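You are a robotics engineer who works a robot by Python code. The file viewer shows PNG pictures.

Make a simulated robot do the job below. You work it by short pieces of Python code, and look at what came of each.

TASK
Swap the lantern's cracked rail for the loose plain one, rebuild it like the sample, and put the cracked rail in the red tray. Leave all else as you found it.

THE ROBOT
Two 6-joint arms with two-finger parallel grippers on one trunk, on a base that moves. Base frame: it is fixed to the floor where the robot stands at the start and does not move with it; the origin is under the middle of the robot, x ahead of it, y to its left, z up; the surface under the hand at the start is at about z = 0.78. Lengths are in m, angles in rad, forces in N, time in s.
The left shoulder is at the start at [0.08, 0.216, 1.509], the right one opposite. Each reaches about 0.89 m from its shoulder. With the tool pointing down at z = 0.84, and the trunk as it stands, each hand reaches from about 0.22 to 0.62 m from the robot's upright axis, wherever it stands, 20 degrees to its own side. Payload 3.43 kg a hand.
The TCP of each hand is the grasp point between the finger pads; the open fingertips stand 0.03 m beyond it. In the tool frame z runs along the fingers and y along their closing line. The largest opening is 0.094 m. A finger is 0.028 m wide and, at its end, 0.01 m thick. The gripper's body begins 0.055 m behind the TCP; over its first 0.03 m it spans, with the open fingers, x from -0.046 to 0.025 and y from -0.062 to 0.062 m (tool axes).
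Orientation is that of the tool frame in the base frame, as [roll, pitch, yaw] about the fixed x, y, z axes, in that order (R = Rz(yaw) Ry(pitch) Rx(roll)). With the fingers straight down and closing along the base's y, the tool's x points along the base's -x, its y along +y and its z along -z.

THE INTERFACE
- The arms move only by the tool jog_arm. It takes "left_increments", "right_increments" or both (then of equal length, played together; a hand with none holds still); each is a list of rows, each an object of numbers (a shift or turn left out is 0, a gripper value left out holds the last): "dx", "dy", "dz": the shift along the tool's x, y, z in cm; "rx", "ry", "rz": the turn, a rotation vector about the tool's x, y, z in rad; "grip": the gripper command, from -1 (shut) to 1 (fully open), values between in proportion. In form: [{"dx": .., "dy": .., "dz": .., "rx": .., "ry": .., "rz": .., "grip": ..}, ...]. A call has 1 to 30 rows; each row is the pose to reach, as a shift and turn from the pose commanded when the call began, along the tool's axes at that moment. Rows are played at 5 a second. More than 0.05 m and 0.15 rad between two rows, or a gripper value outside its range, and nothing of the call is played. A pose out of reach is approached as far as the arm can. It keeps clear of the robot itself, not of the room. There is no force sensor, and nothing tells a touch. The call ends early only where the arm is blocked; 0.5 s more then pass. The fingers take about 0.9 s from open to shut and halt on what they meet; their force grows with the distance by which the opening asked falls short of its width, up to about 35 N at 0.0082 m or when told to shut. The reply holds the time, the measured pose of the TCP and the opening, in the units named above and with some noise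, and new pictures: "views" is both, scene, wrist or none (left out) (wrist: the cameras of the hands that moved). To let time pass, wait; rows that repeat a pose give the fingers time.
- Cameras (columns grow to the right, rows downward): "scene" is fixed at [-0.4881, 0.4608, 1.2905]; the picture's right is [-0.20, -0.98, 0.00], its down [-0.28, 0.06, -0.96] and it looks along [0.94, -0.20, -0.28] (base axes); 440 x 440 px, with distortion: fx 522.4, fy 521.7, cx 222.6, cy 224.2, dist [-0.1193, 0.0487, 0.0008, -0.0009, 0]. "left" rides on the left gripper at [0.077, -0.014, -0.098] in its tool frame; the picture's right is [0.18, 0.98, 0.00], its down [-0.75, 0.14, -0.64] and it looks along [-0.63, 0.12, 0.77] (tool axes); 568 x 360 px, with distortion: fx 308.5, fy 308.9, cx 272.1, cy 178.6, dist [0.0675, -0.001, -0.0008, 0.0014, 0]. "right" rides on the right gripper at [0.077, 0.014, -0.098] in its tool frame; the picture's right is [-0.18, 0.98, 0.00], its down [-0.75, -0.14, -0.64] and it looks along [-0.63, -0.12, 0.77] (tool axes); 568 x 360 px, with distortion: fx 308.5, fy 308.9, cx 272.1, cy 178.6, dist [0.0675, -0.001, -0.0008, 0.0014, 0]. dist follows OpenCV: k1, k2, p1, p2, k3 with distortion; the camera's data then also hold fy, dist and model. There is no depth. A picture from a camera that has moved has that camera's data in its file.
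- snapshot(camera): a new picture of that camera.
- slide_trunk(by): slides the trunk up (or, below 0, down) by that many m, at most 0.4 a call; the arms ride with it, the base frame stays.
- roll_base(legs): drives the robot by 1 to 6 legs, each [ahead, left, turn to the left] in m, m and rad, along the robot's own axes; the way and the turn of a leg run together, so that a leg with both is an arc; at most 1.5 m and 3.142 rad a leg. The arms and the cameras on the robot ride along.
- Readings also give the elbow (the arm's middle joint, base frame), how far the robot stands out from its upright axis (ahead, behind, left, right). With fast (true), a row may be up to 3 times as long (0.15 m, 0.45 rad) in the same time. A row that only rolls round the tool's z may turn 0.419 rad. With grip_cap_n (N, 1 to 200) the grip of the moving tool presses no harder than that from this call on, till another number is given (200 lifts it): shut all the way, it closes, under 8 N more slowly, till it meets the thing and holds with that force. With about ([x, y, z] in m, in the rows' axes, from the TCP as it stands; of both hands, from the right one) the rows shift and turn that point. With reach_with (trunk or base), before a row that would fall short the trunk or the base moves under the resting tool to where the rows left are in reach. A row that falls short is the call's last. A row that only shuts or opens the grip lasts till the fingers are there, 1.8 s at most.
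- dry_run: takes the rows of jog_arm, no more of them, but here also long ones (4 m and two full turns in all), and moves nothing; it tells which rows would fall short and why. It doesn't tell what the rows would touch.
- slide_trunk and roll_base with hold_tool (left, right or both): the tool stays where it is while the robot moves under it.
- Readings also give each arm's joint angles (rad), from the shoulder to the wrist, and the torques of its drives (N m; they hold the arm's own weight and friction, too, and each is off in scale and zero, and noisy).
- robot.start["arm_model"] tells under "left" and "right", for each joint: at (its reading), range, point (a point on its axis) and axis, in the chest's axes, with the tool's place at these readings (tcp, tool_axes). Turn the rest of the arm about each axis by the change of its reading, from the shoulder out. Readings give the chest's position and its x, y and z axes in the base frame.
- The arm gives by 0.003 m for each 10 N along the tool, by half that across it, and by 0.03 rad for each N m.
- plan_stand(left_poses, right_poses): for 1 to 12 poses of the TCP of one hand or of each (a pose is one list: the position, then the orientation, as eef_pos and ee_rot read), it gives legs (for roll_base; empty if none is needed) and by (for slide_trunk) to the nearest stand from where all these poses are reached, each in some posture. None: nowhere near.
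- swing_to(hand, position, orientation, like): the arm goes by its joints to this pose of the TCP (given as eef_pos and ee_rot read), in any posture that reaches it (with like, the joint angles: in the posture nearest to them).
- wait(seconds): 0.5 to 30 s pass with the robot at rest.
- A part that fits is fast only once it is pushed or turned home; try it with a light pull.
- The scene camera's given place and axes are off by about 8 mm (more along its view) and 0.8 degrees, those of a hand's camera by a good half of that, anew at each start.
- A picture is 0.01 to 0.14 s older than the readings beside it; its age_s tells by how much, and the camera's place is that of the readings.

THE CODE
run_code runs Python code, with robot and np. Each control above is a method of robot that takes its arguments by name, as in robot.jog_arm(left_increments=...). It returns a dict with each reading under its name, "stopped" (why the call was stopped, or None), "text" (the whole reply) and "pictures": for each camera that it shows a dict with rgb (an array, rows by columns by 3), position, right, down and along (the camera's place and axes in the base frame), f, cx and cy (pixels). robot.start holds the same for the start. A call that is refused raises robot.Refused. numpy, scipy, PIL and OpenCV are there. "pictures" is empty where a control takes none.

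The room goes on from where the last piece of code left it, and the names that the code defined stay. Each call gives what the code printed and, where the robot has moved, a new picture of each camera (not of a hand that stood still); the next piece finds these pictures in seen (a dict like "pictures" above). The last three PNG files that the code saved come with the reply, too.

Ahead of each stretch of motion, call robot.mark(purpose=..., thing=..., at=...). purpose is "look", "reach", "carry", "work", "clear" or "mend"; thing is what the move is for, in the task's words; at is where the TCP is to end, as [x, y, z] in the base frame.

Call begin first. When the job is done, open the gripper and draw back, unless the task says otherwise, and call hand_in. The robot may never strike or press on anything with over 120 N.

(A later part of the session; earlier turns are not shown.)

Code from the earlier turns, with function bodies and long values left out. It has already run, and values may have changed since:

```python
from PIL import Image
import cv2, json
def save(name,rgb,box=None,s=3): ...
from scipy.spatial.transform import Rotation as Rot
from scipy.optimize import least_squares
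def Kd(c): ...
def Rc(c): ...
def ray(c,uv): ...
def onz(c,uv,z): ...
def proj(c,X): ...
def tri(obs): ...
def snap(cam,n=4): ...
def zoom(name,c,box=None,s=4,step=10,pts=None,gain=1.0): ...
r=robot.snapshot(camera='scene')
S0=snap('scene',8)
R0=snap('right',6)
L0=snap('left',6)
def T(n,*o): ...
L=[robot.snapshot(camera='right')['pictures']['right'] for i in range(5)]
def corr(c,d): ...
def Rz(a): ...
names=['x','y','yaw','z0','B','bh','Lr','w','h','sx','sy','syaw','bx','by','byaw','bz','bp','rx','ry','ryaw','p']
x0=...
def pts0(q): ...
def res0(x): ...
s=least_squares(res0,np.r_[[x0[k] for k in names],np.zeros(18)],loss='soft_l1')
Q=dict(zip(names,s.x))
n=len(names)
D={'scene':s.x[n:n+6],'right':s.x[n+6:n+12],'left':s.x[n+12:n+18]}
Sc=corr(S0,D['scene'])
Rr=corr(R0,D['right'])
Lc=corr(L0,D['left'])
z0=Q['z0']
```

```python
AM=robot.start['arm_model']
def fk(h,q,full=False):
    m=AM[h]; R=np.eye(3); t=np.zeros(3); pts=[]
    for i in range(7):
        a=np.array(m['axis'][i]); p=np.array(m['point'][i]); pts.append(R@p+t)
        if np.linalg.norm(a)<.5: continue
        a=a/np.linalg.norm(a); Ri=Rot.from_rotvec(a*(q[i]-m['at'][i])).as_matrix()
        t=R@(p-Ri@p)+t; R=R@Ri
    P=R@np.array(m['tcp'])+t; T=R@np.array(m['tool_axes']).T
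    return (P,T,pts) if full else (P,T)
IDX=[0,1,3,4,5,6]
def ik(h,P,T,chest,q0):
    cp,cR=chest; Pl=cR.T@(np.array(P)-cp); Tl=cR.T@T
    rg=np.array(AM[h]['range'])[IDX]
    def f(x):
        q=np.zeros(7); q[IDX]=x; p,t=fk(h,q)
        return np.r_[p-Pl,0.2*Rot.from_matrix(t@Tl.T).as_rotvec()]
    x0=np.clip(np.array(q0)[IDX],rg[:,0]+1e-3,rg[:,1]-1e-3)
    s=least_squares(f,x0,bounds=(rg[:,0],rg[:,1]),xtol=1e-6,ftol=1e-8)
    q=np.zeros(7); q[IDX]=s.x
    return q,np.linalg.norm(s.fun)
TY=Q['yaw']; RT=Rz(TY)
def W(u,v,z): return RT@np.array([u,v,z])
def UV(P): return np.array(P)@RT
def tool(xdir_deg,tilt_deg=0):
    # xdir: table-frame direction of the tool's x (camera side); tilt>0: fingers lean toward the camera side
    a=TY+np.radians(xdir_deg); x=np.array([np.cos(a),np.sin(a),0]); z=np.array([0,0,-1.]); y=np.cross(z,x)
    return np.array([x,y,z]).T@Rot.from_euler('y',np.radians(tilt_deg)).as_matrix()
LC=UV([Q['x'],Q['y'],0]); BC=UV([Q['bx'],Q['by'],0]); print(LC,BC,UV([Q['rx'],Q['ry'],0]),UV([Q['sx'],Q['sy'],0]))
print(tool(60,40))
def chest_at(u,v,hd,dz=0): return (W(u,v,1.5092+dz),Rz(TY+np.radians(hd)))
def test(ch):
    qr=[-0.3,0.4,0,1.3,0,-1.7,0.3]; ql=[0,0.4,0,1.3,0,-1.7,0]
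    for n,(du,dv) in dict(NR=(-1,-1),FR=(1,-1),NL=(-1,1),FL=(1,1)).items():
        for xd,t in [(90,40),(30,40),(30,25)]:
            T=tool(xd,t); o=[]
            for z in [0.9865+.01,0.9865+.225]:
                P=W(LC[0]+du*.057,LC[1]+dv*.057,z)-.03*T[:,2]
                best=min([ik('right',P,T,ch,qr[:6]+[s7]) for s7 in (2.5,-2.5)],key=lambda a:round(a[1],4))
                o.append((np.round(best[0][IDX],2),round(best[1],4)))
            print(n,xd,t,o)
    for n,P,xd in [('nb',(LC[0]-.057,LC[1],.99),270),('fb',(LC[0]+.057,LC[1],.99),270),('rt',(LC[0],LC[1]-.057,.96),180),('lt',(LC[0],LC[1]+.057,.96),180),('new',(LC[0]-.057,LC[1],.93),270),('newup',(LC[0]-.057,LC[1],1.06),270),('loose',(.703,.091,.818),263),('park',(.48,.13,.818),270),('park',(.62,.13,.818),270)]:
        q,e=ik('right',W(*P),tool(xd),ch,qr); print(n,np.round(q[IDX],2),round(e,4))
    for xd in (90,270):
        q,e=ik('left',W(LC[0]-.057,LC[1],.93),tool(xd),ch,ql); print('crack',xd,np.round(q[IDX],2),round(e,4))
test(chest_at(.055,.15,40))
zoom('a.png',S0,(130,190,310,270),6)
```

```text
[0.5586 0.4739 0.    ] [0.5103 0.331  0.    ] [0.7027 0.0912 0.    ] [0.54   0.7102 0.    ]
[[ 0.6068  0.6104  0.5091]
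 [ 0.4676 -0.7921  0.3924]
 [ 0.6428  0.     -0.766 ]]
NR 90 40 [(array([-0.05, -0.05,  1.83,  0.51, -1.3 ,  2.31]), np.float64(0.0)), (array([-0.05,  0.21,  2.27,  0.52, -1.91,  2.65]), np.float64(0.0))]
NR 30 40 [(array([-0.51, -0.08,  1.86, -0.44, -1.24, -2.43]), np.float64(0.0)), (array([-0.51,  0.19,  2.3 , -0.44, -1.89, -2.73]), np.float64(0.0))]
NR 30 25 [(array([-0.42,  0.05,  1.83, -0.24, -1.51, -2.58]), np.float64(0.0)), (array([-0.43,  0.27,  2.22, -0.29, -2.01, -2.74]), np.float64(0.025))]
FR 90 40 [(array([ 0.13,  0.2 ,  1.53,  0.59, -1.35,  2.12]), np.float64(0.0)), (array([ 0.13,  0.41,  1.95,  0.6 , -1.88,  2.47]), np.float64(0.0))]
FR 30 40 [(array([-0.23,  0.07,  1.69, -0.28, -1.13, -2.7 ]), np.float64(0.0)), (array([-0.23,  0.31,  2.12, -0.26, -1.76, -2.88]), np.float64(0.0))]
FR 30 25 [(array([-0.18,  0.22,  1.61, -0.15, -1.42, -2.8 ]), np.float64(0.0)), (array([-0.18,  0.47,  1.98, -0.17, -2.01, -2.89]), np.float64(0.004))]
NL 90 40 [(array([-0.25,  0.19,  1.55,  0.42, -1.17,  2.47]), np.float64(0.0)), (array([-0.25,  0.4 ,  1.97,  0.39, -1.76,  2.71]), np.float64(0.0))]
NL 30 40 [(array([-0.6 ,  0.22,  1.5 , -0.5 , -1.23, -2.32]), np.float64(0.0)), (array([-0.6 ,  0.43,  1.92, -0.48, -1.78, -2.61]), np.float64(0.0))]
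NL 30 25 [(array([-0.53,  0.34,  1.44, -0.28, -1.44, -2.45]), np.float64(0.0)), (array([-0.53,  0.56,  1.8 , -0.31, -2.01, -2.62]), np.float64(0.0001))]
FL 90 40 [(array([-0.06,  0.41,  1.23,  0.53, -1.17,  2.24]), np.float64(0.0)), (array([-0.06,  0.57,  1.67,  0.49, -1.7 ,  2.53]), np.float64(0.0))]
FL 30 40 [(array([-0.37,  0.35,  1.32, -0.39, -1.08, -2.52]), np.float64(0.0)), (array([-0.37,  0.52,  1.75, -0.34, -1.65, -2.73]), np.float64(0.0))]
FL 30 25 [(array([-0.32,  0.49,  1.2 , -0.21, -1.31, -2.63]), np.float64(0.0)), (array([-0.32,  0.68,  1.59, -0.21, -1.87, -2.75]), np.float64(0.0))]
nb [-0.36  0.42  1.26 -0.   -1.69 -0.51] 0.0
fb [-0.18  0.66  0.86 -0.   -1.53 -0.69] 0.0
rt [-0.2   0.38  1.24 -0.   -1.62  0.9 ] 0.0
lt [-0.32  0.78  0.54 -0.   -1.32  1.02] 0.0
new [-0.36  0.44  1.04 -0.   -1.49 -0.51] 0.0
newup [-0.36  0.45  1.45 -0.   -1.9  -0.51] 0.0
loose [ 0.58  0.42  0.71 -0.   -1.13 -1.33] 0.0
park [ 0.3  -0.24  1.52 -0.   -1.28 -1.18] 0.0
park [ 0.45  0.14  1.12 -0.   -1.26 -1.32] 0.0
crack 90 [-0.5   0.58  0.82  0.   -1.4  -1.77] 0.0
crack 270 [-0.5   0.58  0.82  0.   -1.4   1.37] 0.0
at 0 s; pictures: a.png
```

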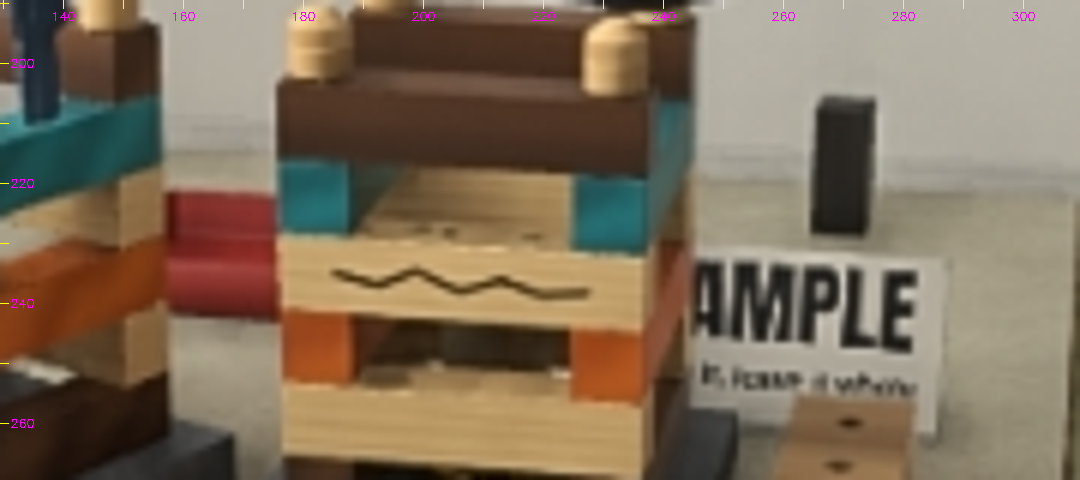

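```python
LOG=[]; ST={'r':robot.start}
def keep(r):
    ST['r']=r; LOG.append(r); return r
def show(r):
    for h in ('left','right'):
        print(h,'uvz',UV(r[h+'_eef_pos']),'rot',r[h+'_ee_rot'],'gap',r[h+'_finger_gap'],'q',np.round(r[h+'_joint angles'],2),'tq',r[h+'_joint torques'])
    print('t',r['t'],'stopped',r['stopped'],'base',r['robot x, y, heading'],'chest',r['chest position'],r['stands out'])
def leg_to(u,v,hd):
    x,y,th=ST['r']['robot x, y, heading']; g=W(u,v,0); d=(Rz(-th)@np.array([g[0]-x,g[1]-y,0]))[:2]; a=TY+np.radians(hd)-th
    V=np.eye(2) if abs(a)<1e-6 else np.array([[np.sin(a),-(1-np.cos(a))],[1-np.cos(a),np.sin(a)]])/a
    l=np.linalg.solve(V,d); return [float(l[0]),float(l[1]),float(a)]
leg=leg_to(.055,.15,40); print(leg)
robot.mark(purpose='reach',thing="lantern's pins",at=[0.612,0.289,1.102])
r=keep(robot.roll_base(legs=[leg])); show(r); print(r['text'])
```

```text
[0.12901928116512767, 0.10008905088193142, 0.3065202292649976]
left uvz [0.0925 0.7973 1.0664] rot [-3.139, -0.003, -2.835] gap 0.0941 q [ 0.62  0.29  0.    1.72  0.   -2.01 -0.62] tq [-0.66, 16.3, 1.2, 4.49, 0.11, -0.03, -0.04]
right uvz [0.4587 0.5031 1.1009] rot [-3.141, 0.0, -2.836] gap 0.0939 q [-0.46  0.48  0.    1.52  0.   -2.01  0.46] tq [1.82, 18.16, -0.11, 8.35, -0.09, 0.06, -0.34]
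t 2.4 stopped None base [0.1123, 0.1206, 0.304] chest [0.1116, 0.1206, 1.508] [0.586, 0.374, 0.534, 0.369]
t: 2.4
left_eef_pos: [0.3891, 0.702, 1.0664]
left_ee_rot: [-3.139, -0.003, -2.835]
left_finger_gap: 0.0941
left_joint angles: [0.616, 0.286, 0.0, 1.724, 0.0, -2.011, -0.616]
left_joint torques: [-0.66, 16.3, 1.2, 4.49, 0.11, -0.03, -0.04]
left_elbow: [0.202, 0.4567, 1.1721]
right_eef_pos: [0.6157, 0.2906, 1.1009]
right_ee_rot: [-3.141, 0.0, -2.836]
right_finger_gap: 0.0939
right_joint angles: [-0.463, 0.485, 0.0, 1.525, 0.0, -2.009, 0.463]
right_joint torques: [1.82, 18.16, -0.11, 8.35, -0.09, 0.06, -0.34]
right_elbow: [0.3993, 0.0778, 1.2048]
trunk travel left (down, up): [-0.84, 0.0]
robot x, y, heading: [0.1123, 0.1206, 0.304]
stands out: [0.586, 0.374, 0.534, 0.369]
chest position: [0.1116, 0.1206, 1.508]
chest axes: [[0.9537, 0.3009, -0.0015], [-0.3009, 0.9537, -0.0013], [0.0011, 0.0017, 1.0]]
at 2 s; pictures: scene, right, left
```

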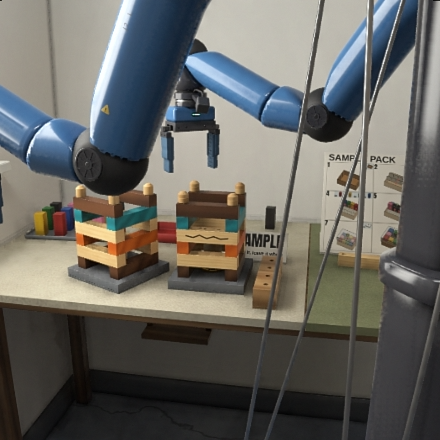

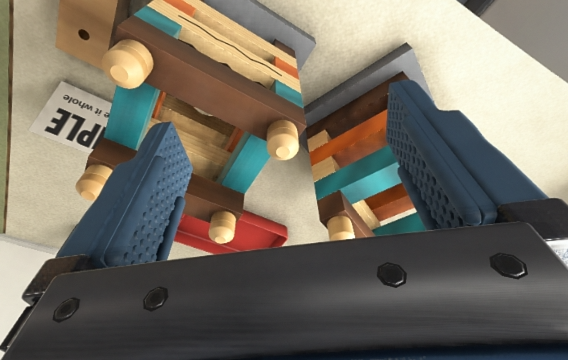

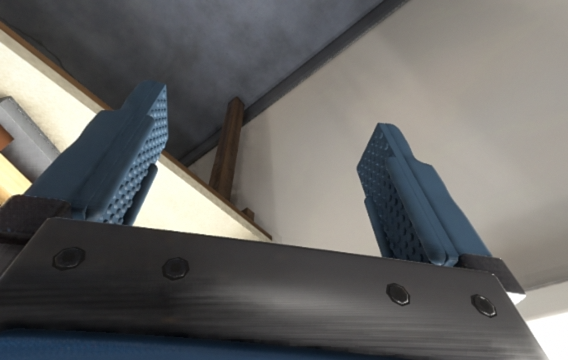

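```python
S1=snap('scene',6); R1=snap('right',6); L1=snap('left',3)
for k in ('position','along'): print(R1[k], seen['right'][k], r['pictures']['scene'][k])
def lan(u,v,z): return np.array([Q['x'],Q['y'],Q['z0']])+Rz(Q['yaw'])@np.array([u,v,z])
l=Q['Lr']/2; top=Q['bh']+6*Q['h']; p=Q['p']/2
pts=[lan(a*l,b*l,top) for a in(-1,1) for b in(-1,1)]+[lan(a*p,b*p,top+.028) for a in(-1,1) for b in(-1,1)]+[lan(-l,l,Q['bh']+k*Q['h']) for k in range(6)]
zoom('a.png',R1,(40,0,330,260),4.5,pts=proj(corr(R1,D['right']),pts))
zoom('b.png',R1,(280,0,500,260),4)
zoom('c.png',S1,(140,90,300,320),5,pts=proj(corr(S1,D['scene']),pts))
```

```text
[0.539  0.2807 1.1985] [0.539  0.2807 1.1985] [-0.4881  0.4608  1.2905]
[ 0.6369  0.0772 -0.767 ] [ 0.6369  0.0772 -0.767 ] [ 0.9395 -0.1955 -0.2815]
at 2 s; pictures: a.png, b.png, c.png
```

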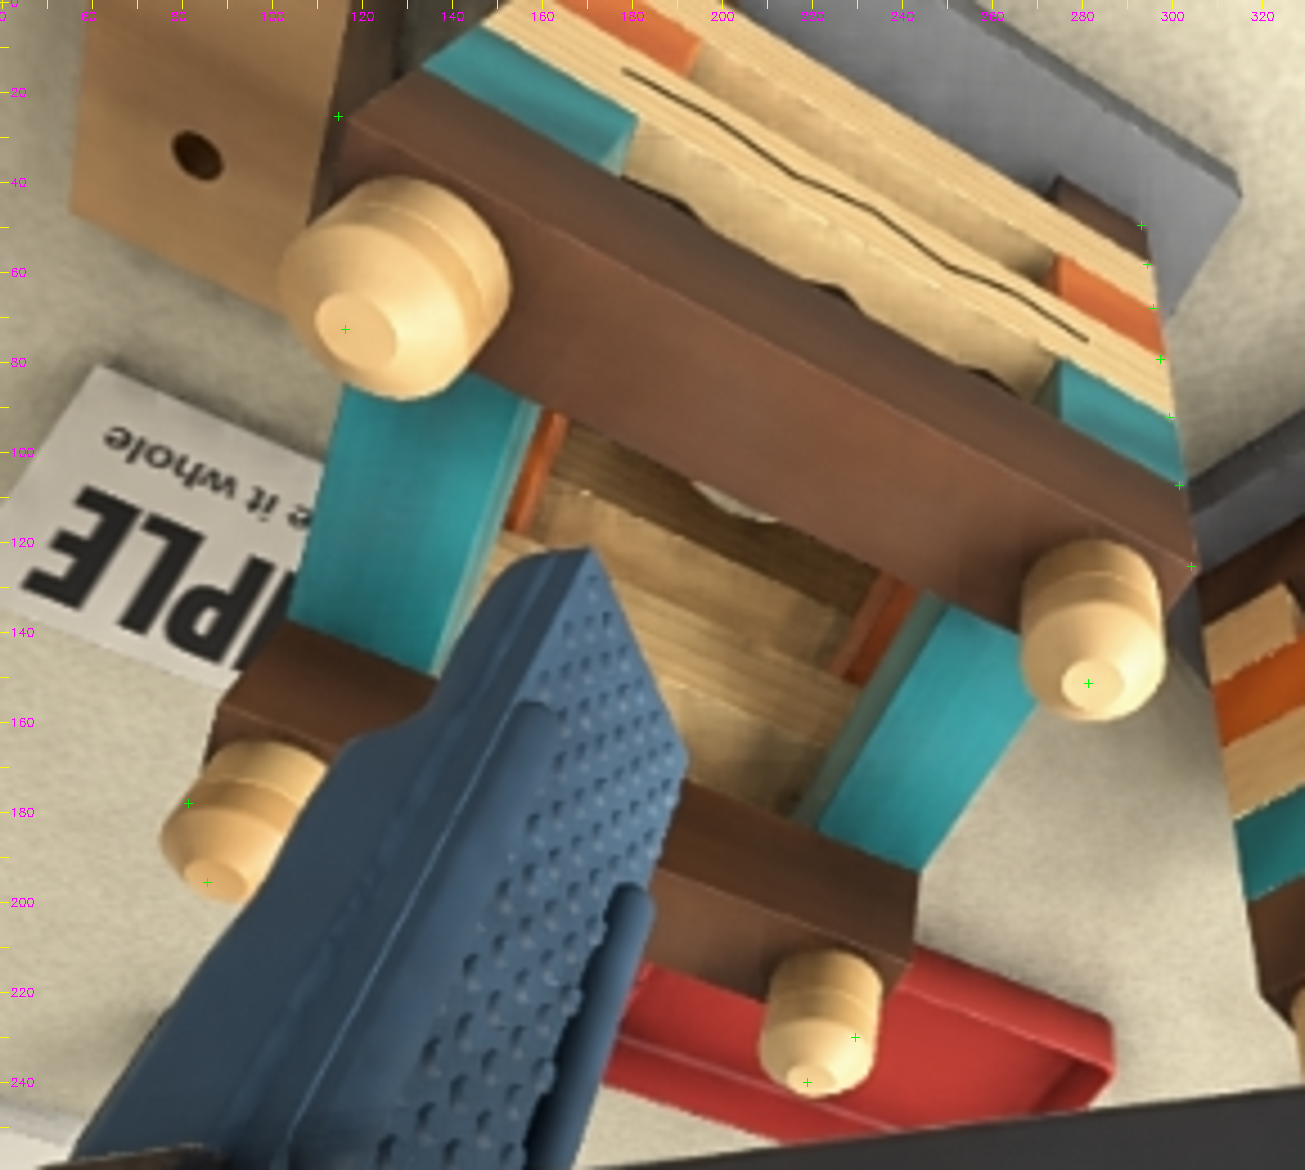

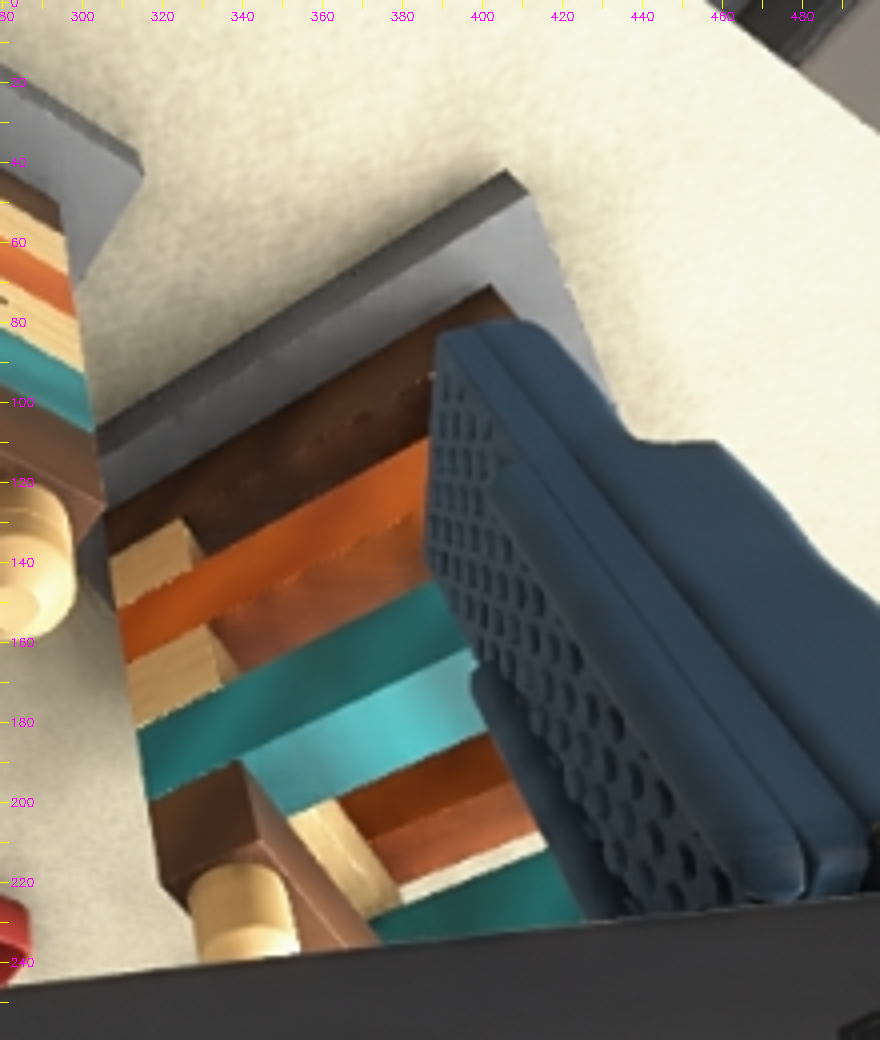

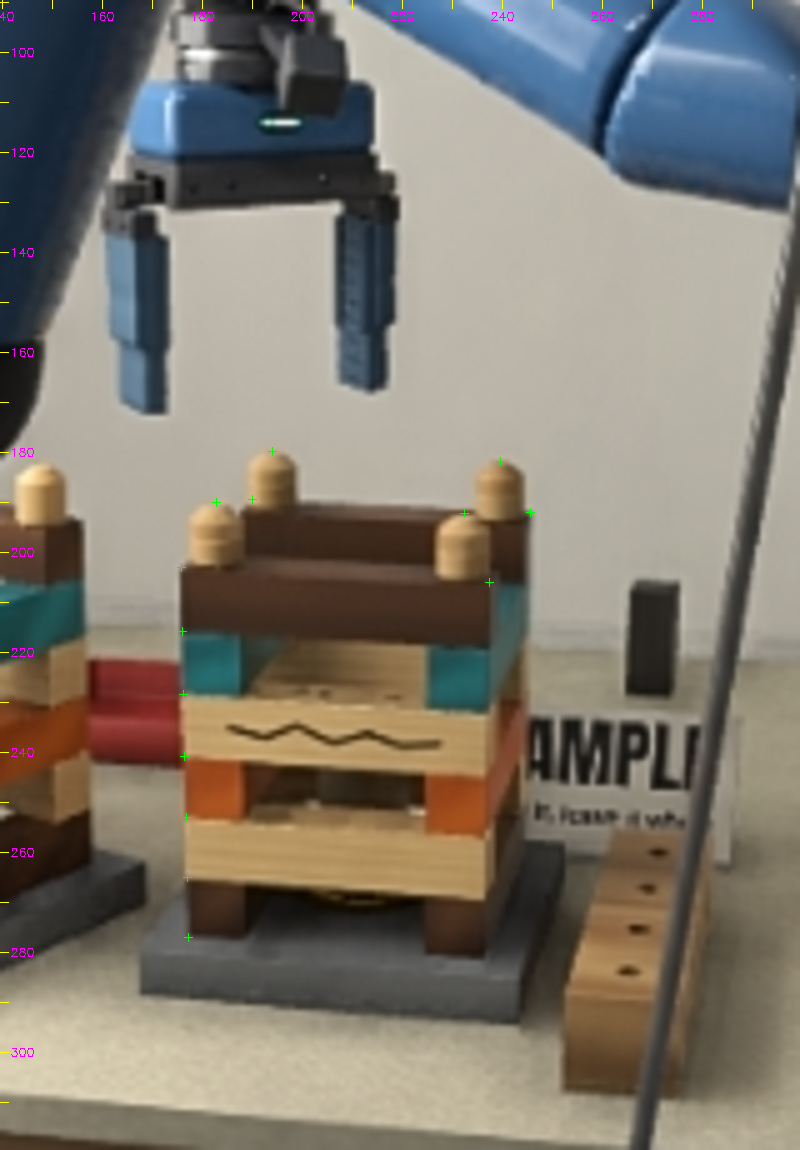

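```python
from scipy.ndimage import map_coordinates, gaussian_filter
def camtool(h):
    s=1 if h=='right' else -1; a=np.radians(10.56)*s; t=np.radians(40)
    rt=np.array([-np.sin(a),np.cos(a),0]); al=np.array([-np.sin(t)*np.cos(a),-np.sin(t)*np.sin(a),np.cos(t)]); dn=np.cross(al,rt)
    return np.array([0.077,0.01435*s,-0.098]),np.array([rt,dn,al]).T
def toolpose(c,h):
    p,R=camtool(h); T=Rc(c)@R.T; return np.array(c['position'])-T@p,T
def rpose(r,h): return np.array(r[h+'_eef_pos']),Rot.from_euler('xyz',r[h+'_ee_rot']).as_matrix()
for rr,cs in ((robot.start,dict(right=R0,left=L0)),(LOG[0],dict(right=R1,left=L1))):
    for h in cs:
        P1,T1=toolpose(cs[h],h); P2,T2=rpose(rr,h); print(h,(P1-P2)@T1*1000,Rot.from_matrix(T1.T@T2).as_rotvec()*1000, Rot.from_matrix(T1).as_euler('xyz'))
P1,T1=toolpose(R1,'right'); g=.047
F=[P1+T1@np.array([x,y,.03]) for y in(-g,g) for x in (.014,-.014)]
print(proj(corr(R1,D['right']),F)); print(proj(R1,F))
print('scene',proj(corr(S1,D['scene']),F))
zoom('a.png',R1,(130,105,210,215),9,pts=proj(corr(R1,D['right']),F))
zoom('b.png',R1,(370,70,460,180),9,pts=proj(corr(R1,D['right']),F))
zoom('c.png',S1,(150,100,230,180),12,pts=proj(corr(S1,D['scene']),F))
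```

```text
right [-0.1497 -1.7891  0.3429] [-2.2335 -1.5265  0.8701] [-3.14    0.0005 -3.1413]
left [-0.4046  0.6345 -1.1014] [-0.875   0.0683  0.7551] [-3.1413  0.0001 -3.1414]
right [-0.7114 -0.743   0.524 ] [-0.0832 -1.7485  0.5048] [-3.1409 -0.0017 -2.8355]
left [-0.177  -0.4709 -0.1635] [ 1.065   0.2084 -1.3096] [-3.1401 -0.0028 -2.8363]
[[173.2573 121.301 ]
 [194.0975 168.0851]
 [380.4948  85.3827]
 [377.8705 140.2131]]
[[167.5259 122.229 ]
 [189.0904 168.7976]
 [374.0871  86.3958]
 [372.2289 140.9091]]
scene [[212.4234 168.5761]
 [206.3004 166.5455]
 [173.1509 172.5651]
 [167.6154 170.3806]]
at 2 s; pictures: a.png, b.png, c.png
```

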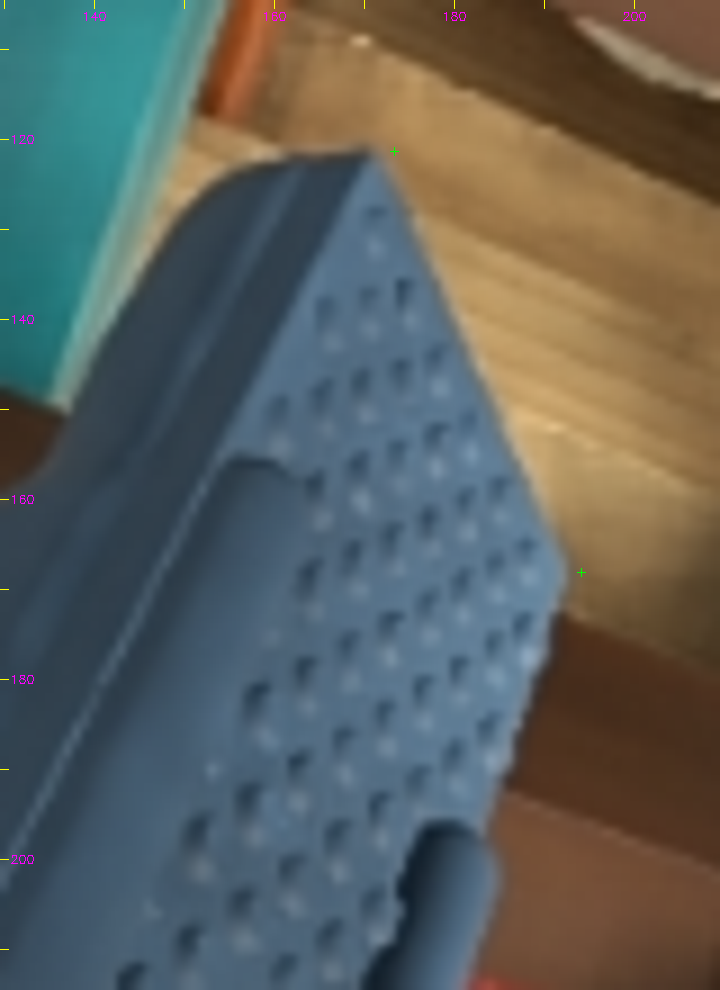

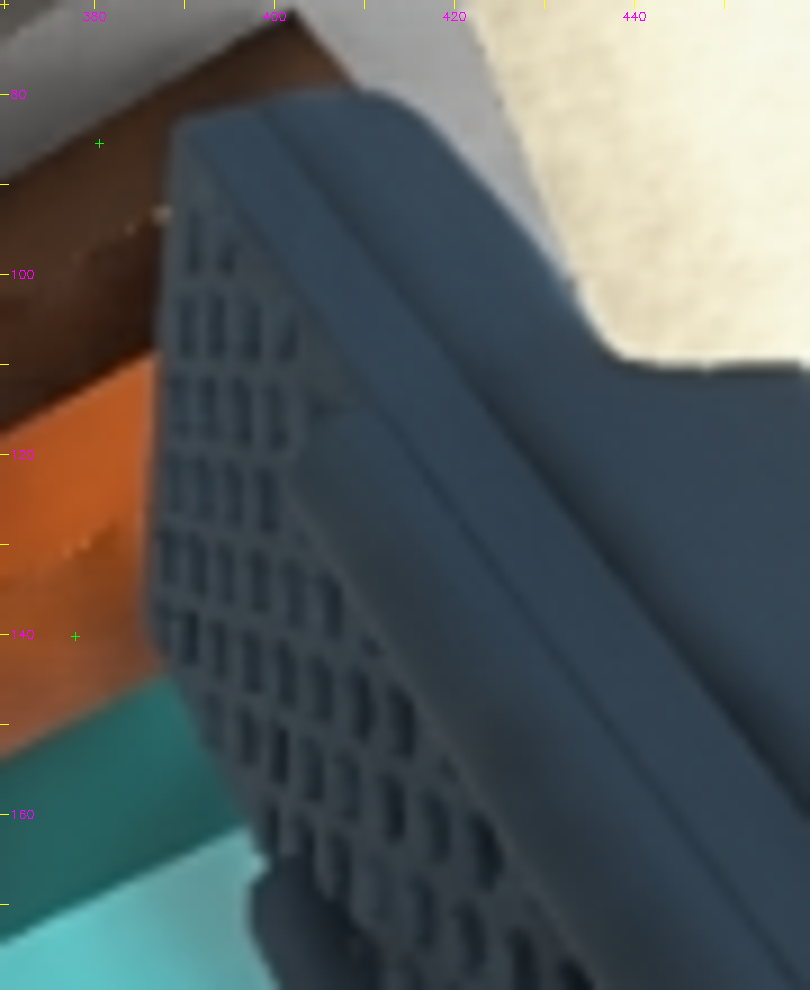

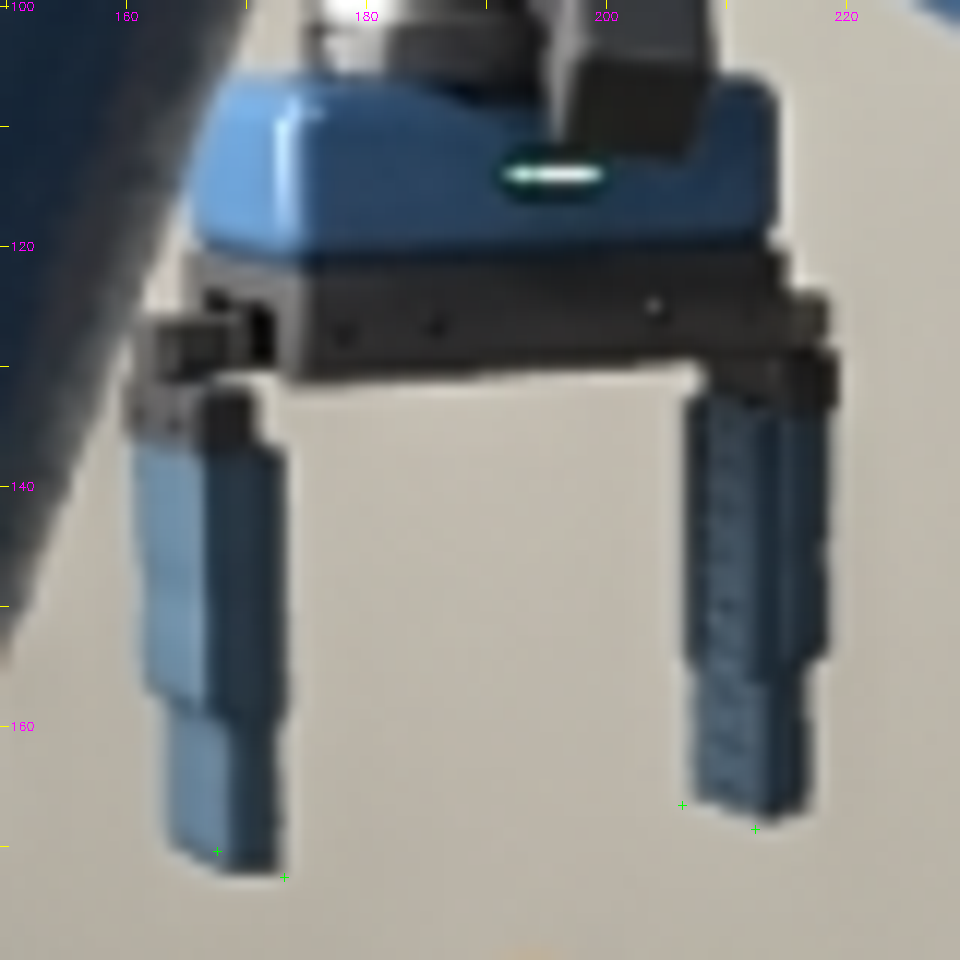

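```python
def fproj(c,X):
    Y=(X-c['position'])@np.array([c['right'],c['down'],c['along']]).T; z=np.maximum(Y[:,2],1e-3); x=Y[:,0]/z;y=Y[:,1]/z; r2=x*x+y*y; k1,k2,p1,p2,k3=c['dist']
    f=1+k1*r2+k2*r2*r2
    return np.c_[c['f']*(x*f+2*p1*x*y+p2*(r2+2*x*x))+c['cx'], c['fy']*(y*f+p1*(r2+2*y*y)+2*p2*x*y)+c['cy']]
# object: (kind, centre, R, half)   kinds: box, hole (rim only), cyl (silhouette), occ (only hides)
def hits(o,C,X,shrink=0.0004):
    k,cn,R,hf=o; a=(C-cn)@R; b=(X-cn)@R; d=b-a; hf=np.array(hf)-shrink
    with np.errstate(all='ignore'):
        t1=(-hf-a)/d; t2=(hf-a)/d
        lo=np.minimum(t1,t2); hi=np.maximum(t1,t2)
        if k in('cyl','cocc'):
            A=d[:,0]**2+d[:,1]**2; B=a[0]*d[:,0]+a[1]*d[:,1]; Cc=a[0]**2+a[1]**2-hf[0]**2; ds=B*B-A*Cc
            sq=np.sqrt(np.maximum(ds,0)); l=np.maximum((-B-sq)/A,lo[:,2]); h=np.minimum((-B+sq)/A,hi[:,2]); return (ds>0)&(l<h)&(l<1)&(h>0)
        l=lo.max(1); h=hi.min(1)
    return (l<h)&(l<1)&(h>0)
def handocc(P,T,gap):
    o=[]
    for s in(-1,1):
        o.append(('occ',P+T@np.array([0,s*(gap/2+.007),.017]),T,(.016,.0075,.016)))
        o.append(('occ',P+T@np.array([0,s*(gap/2+.009),-.025]),T,(.0205,.010,.032)))
    o.append(('occ',P+T@np.array([-.0105,0,-.07]),T,(.037,.062,.017)))
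    return o
BOXE=[]
for ax in range(3):
    for s1 in(-1,1):
        for s2 in(-1,1):
            a=np.zeros(3);a[(ax+1)%3]=s1;a[(ax+2)%3]=s2;d=np.zeros(3);d[ax]=1;BOXE.append((a,d))
def cam_of(v,q): 
    c=corr(v['c'],np.array([q[v['cam']+str(i)] for i in range(6)]))
    return c
def measure(v,q,rng=3,sp=5,thr=5,only=None):
    c=cam_of(v,q); C=c['position']; M=v['model'](q); H,Wd=v['c']['rgb'].shape[:2]
    if 'img' not in v: v['img']=gaussian_filter(np.asarray(v['c']['rgb'],float),(0.5,0.5,0))
    N=[];A=[];Tn=[]
    for n,(k,cn,R,hf) in M.items():
        if k in('occ','cocc') or (only is not None and not only(n)): continue
        hf=np.array(hf)
        if (cn-C)@c['along']<0.03: continue
        if k=='box':
            for a,d in BOXE:
                e=fproj(c,cn+(np.array([a-d,a+d])*hf)@R.T); Ln=min(np.linalg.norm(e[1]-e[0]),400); m=int(Ln/sp)
                if Ln<7: continue
                for t in np.linspace(-1+6/Ln,1-6/Ln,max(m,1)) if m>1 else [0]: N.append(n);A.append(a+t*d);Tn.append(d)
        elif k=='hole':
            for t in np.linspace(0,2*np.pi,12,endpoint=False): N.append(n);A.append([np.cos(t),np.sin(t),0]);Tn.append([-np.sin(t),np.cos(t),0])
        elif k=='cyl':
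            a=(C-cn)@R; dd=np.hypot(a[0],a[1])
            if dd<hf[0]*1.05: continue
            e=fproj(c,cn+(np.array([[0,0,-1],[0,0,1.]])*hf)@R.T); m=int(np.clip(np.linalg.norm(e[1]-e[0])/3,2,25))
            for s in(-1,1):
                t=np.arctan2(a[1],a[0])+s*np.arccos(hf[0]/dd)
                for z in np.linspace(-.8,.8,m): N.append(n);A.append([np.cos(t),np.sin(t),z]);Tn.append([0,0,1])
    if not N: v['obs']=None; return 0
    N=np.array(N);A=np.array(A,float);Tn=np.array(Tn,float)
    X=world(M,N,A); uv=fproj(c,X); tg=fproj(c,world(M,N,A+.01*Tn))-uv; tg/=np.linalg.norm(tg,axis=1,keepdims=True)+1e-12; nr=np.c_[-tg[:,1],tg[:,0]]
    Y=(X-C); zc=Y@c['along']; ok=(zc>0.03)&(zc/np.linalg.norm(Y,axis=1)>.6)&(uv[:,0]>4)&(uv[:,0]<Wd-5)&(uv[:,1]>4)&(uv[:,1]<H-5)
    for n,o in M.items():
        if o[0]!='hole': ok&=~hits(o,C,X)
    for o in v.get('occ',[]): ok&=~hits(o,C,X,-0.0005)
    for poly in v.get('mask',[]): ok&=np.array([cv2.pointPolygonTest(np.array(poly,np.float32),(float(a),float(b)),False)<0 for a,b in uv])
    N,A,uv,tg,nr=N[ok],A[ok],uv[ok],tg[ok],nr[ok]
    if len(N)==0: v['obs']=None; return 0
    ss=np.arange(-rng-.75,rng+.76,.25); wt=np.array([0.3 if M[n][0]=='hole' else 1.2 for n in N])
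    pr=0
    for k in(-1,0,1):
        Pp=uv[:,None]+nr[:,None]*ss[None,:,None]+(k*wt[:,None]*tg)[:,None]
        pr=pr+np.stack([map_coordinates(v['img'][...,ch],[Pp[...,1],Pp[...,0]],order=1,mode='nearest') for ch in range(3)],-1)/3
    G=np.linalg.norm(pr[:,4:]-pr[:,:-4],axis=-1); s2=ss[2:-2]
    pk=np.zeros_like(G); pk[:,1:-1]=G[:,1:-1]*((G[:,1:-1]>=G[:,2:])&(G[:,1:-1]>=G[:,:-2]))
    j=np.argmax(pk*np.exp(-.5*(s2/(rng*.7))**2),1); j=np.clip(j,1,len(s2)-2); i=np.arange(len(j)); g0,g1,g2=G[i,j-1],G[i,j],G[i,j+1]
    off=s2[j]+.25*np.clip(.5*(g0-g2)/(g0-2*g1+g2-1e-9),-1,1); good=pk[i,j]>thr
    v['obs']=dict(N=N[good],A=A[good],uv=(uv+nr*off[:,None])[good],nr=nr[good],w=np.clip(g1[good]/25,.2,1)); return good.sum()
def world(M,N,A):
    X=np.zeros((len(N),3))
    for n in set(N):
        m=N==n; k,cn,R,hf=M[n]; X[m]=cn+(A[m]*np.array(hf))@R.T
    return X
def vres(v,q):
    o=v.get('obs')
    if o is None or len(o['N'])==0: return np.zeros(0)
    if 'grp' not in o: o['grp']=[(n,np.where(o['N']==n)[0]) for n in set(o['N'])]
    M=v['model'](q); X=np.zeros((len(o['N']),3))
    for n,m in o['grp']:
        k,cn,R,hf=M[n]; X[m]=cn+(o['A'][m]*np.array(hf))@R.T
    return np.sum((fproj(cam_of(v,q),X)-o['uv'])*o['nr'],1)
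def fit(views,q,free,prior={},extra=None,rngs=(3,2,1.5),only=None,thr=5,verbose=True,sp=5):
    q=dict(q)
    for rng in rngs:
        for v in views: measure(v,q,rng,only=only,thr=thr,sp=sp)
        def f(x):
            qq=dict(q); qq.update(zip(free,x))
            r=[vres(v,qq)*v['obs']['w']/0.35 for v in views if v.get('obs') is not None]
            r=np.concatenate(r) if r else np.zeros(0)
            r=np.sign(r)*np.sqrt(np.log1p(r*r))
            return np.r_[r,[(qq[k]-m)/s for k,(m,s) in prior.items() if k in free],extra(qq) if extra else []]
        s=least_squares(f,[q[k] for k in free],x_scale=1e-3,max_nfev=12,diff_step=None); q.update(zip(free,s.x))
    try: sd=dict(zip(free,np.sqrt(np.diag(np.linalg.inv(s.jac.T@s.jac)))))
    except Exception: sd={}
    if verbose:
        for v in views:
            e=vres(v,q); print(v['name'],len(e),'med|e| %.2f'%np.median(np.abs(e)) if len(e) else '',end='; ')
        print()
    return q,sd
def draw(name,v,q,box=None,s=3,gain=1):
    c=cam_of(v,q); o=v['obs']; rgb=np.clip(np.asarray(v['c']['rgb'],float)*gain,0,255).astype(np.uint8)
    if box is None: box=(0,0,rgb.shape[1],rgb.shape[0])
    x0,y0,x1,y1=box; im=np.ascontiguousarray(Image.fromarray(rgb).crop(box).resize((int((x1-x0)*s),int((y1-y0)*s)),Image.BICUBIC)).copy()
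    uv=fproj(c,world(v['model'](q),o['N'],o['A'])); e=vres(v,q)
    for p,ee in zip(uv,e): cv2.circle(im,(int((p[0]-x0+.5)*s),int((p[1]-y0+.5)*s)),2,(0,255,0) if abs(ee)<.6 else (255,0,0),-1)
    Image.fromarray(im).save(name)
def rz(a): c,s=np.cos(a),np.sin(a); return np.array([[c,-s,0],[s,c,0],[0,0,1.]])
# rails: layer k (1..6), side s (-1,+1); odd layers run along u (at v=s*p/2), even ones along v (at u=s*p/2)
def slot(q,k,s,pre=''):
    R=rz(q[pre+'yaw']); o=np.array([q[pre+'x'],q[pre+'y'],q['z0']]); z=q['bh']+(k-.5)*q['h']
    return (o+R@np.array([0,s*q['p']/2,z]),R) if k%2 else (o+R@np.array([s*q['p']/2,0,z]),R@rz(np.pi/2))
def addrail(M,n,cn,R,q,holes=True):
    M[n]=('box',cn,R,(q['Lr']/2,q['w']/2,q['h']/2))
    if holes:
        for e in(-1,1): M[n+'h%+d'%e]=('hole',cn+R@np.array([e*q['p']/2,0,q['h']/2]),R,(q['hr'],q['hr'],0))
def addknob(M,n,b,R,q):
    M[n]=('cyl',b+R[:,2]*q['kc']/2,R,(q['kr'],q['kr'],q['kc']/2)); M[n+'t']=('hole',b+R[:,2]*q['kh'],R,(q['kt'],q['kt'],0))
    M[n+'o']=('cocc',b+R[:,2]*(q['kc']+.002),R,(q['kr']*.85,q['kr']*.85,.003))
def static(q,M):
    for pre in('','s'):
        R=rz(q[pre+'yaw']); o=np.array([q[pre+'x'],q[pre+'y'],q['z0']])
        M[pre+'base']=('box',o+[0,0,q['bh']/2],R,(q['B']/2,q['B']/2,q['bh']/2))
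    for k in range(1,7):
        for s in(-1,1): addrail(M,'s%d%+d'%(k,s),*slot(q,k,s,'s'),q,False)
    for a in(-1,1):
        for b in(-1,1): addknob(M,'sk%+d%+d'%(a,b),o+R@np.array([a*q['p']/2,b*q['p']/2,q['bh']+6*q['h']]),R,q)
    R=rz(q['byaw']); o=np.array([q['bx'],q['by'],q['z0']])
    M['block']=('box',o+[0,0,q['bz']/2],R,(q['bL']/2,q['bW']/2,q['bz']/2))
    for i in range(4): M['bh%d'%i]=('hole',o+R@np.array([(i-1.5)*q['bp'],0,q['bz']]),R,(q['bhr'],q['bhr'],0))
    return M
def pinpos(q,a,b): return np.array([q['x'],q['y'],q['z0']])+rz(q['yaw'])@np.array([a*q['p']/2,b*q['p']/2,q['bh']+6*q['h']])
def model0(q):
    M=static(q,{})
    for k in range(1,7):
        for s in(-1,1): addrail(M,'r%d%+d'%(k,s),*slot(q,k,s),q,False)
    for a in(-1,1):
        for b in(-1,1): addknob(M,'k%+d%+d'%(a,b),pinpos(q,a,b),np.eye(3),q)
    addrail(M,'loose',np.array([q['rx'],q['ry'],q['z0']+q['h']/2]),rz(q['ryaw']+np.pi/2),q)
    return M
def mkview(name,c,cam,model,gap=None,mask=[]):
    v=dict(name=name,c=c,cam=cam,model=model,mask=list(mask),occ=[])
    if cam!='scene':
        P,T=toolpose(c,cam); v['P'],v['T'],v['gap']=P,T,gap; v['occ']=handocc(P,T,gap)[:4]
        v['mask'].append([(0,274),(530,218),(568,218),(568,360),(0,360)] if cam=='right' else [(0,212),(40,213),(568,266),(568,360),(0,360)])
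    return v
q=dict(Q); q.update(hr=.0058,bhr=.006,kr=.0125,kc=.02,kh=.0275,kt=.005,bL=.2,bW=.05,fg=.098,fw=.014,fz=.03)
for cam in D:
    for i in range(6): q[cam+str(i)]=D[cam][i]
V=[mkview('S1',S1,'scene',model0,mask=[[(60,100),(155,100),(150,192),(70,198)],[(280,200),(300,200),(272,330),(262,330)],[(340,0),(440,0),(440,440),(340,440)]]),
   mkview('S0',S0,'scene',model0,mask=[[(66,150),(82,150),(82,215),(66,215)],[(128,150),(142,150),(142,212),(128,212)],[(200,150),(270,150),(255,192),(215,192)]]),
   mkview('R0',R0,'right',model0,.094),mkview('R1',R1,'right',model0,.094),mkview('L0',L0,'left',model0,.094)]
PRI={}
for cam,(a,b) in dict(scene=(.008,.006),right=(.005,.003),left=(.005,.003)).items():
    for i in range(6): PRI[cam+str(i)]=(0,a if i<3 else b)
PRI.update(fg=(.096,.003),fw=(.014,.001),fz=(.03,.001))
FING={'right':[(170.6,121.2),(192.3,168),(388.7,83.3),(385.5,139)],'left':[(165,83.5),(167,137),(380,123),(357,166)]}
def fing(q):
    o=[]
    for v in (V[3],):
        F=np.array([v['P']+v['T']@np.array([x,y,q['fz']]) for y in(-q['fg']/2,q['fg']/2) for x in (q['fw'],-q['fw'])])
        o.append((fproj(cam_of(v,q),F)-FING[v['cam']]).ravel()/.7)
    return np.concatenate(o)
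GEO=['x','y','yaw','z0','B','bh','Lr','w','h','p','sx','sy','syaw','bx','by','byaw','bz','bp','bL','bW','rx','ry','ryaw','hr','bhr','kr','kh','kt','fg','fw','fz']
CAM=[c+str(i) for c in D for i in range(6)]
import time; t0=time.time()
q,sd=fit(V,q,GEO+CAM,PRI,fing,rngs=(4,2.5,1.5),sp=7); print(time.time()-t0)
print({k:(round(float(q[k]),4),round(float(sd[k]),4)) for k in GEO+CAM})
draw('a.png',V[3],q,(0,0,450,260),3); draw('b.png',V[2],q,(90,0,568,200),3); draw('c.png',V[0],q,(60,170,300,320),5)
```

```text
S1 483 med|e| 0.20; S0 583 med|e| 0.21; R0 381 med|e| 0.13; R1 666 med|e| 0.18; L0 178 med|e| 0.14; 
11.798870325088501
{'x': (0.6988, 0.0012), 'y': (0.2256, 0.0002), 'yaw': (-0.3926, 0.0005), 'z0': (0.7802, 0.002), 'B': (0.1806, 0.0002), 'bh': (0.0237, 0.0001), 'Lr': (0.1418, 0.0002), 'w': (0.0276, 0.0001), 'h': (0.0302, 0.0), 'p': (0.1143, 0.0001), 'sx': (0.7701, 0.0012), 'sy': (0.453, 0.0005), 'syaw': (-0.8302, 0.001), 'bx': (0.5995, 0.0012), 'by': (0.1111, 0.0002), 'byaw': (-0.3903, 0.0012), 'bz': (0.046, 0.0002), 'bp': (0.0501, 0.0001), 'bL': (0.2108, 0.0005), 'bW': (0.0505, 0.0001), 'rx': (0.6869, 0.0014), 'ry': (-0.1849, 0.0005), 'ryaw': (-0.5152, 0.003), 'hr': (0.0059, 0.0001), 'bhr': (0.0053, 0.0001), 'kr': (0.0121, 0.0), 'kh': (0.0274, 0.0001), 'kt': (0.0049, 0.0001), 'fg': (0.0978, 0.0013), 'fw': (0.014, 0.0003), 'fz': (0.0299, 0.001), 'scene0': (-0.0111, 0.0008), 'scene1': (0.0134, 0.001), 'scene2': (-0.0036, 0.0003), 'scene3': (-0.0032, 0.0012), 'scene4': (0.0025, 0.0018), 'scene5': (0.0038, 0.0006), 'right0': (0.0031, 0.0004), 'right1': (0.0003, 0.0005), 'right2': (-0.001, 0.0003), 'right3': (-0.0038, 0.0002), 'right4': (0.001, 0.0006), 'right5': (0.0013, 0.0018), 'left0': (-0.0026, 0.0015), 'left1': (0.0052, 0.0017), 'left2': (-0.0082, 0.0008), 'left3':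 (0.0012, 0.0008), 'left4': (-0.0007, 0.001), 'left5': (-0.0013, 0.0017)}
at 2 s; pictures: a.png, b.png, c.png
```

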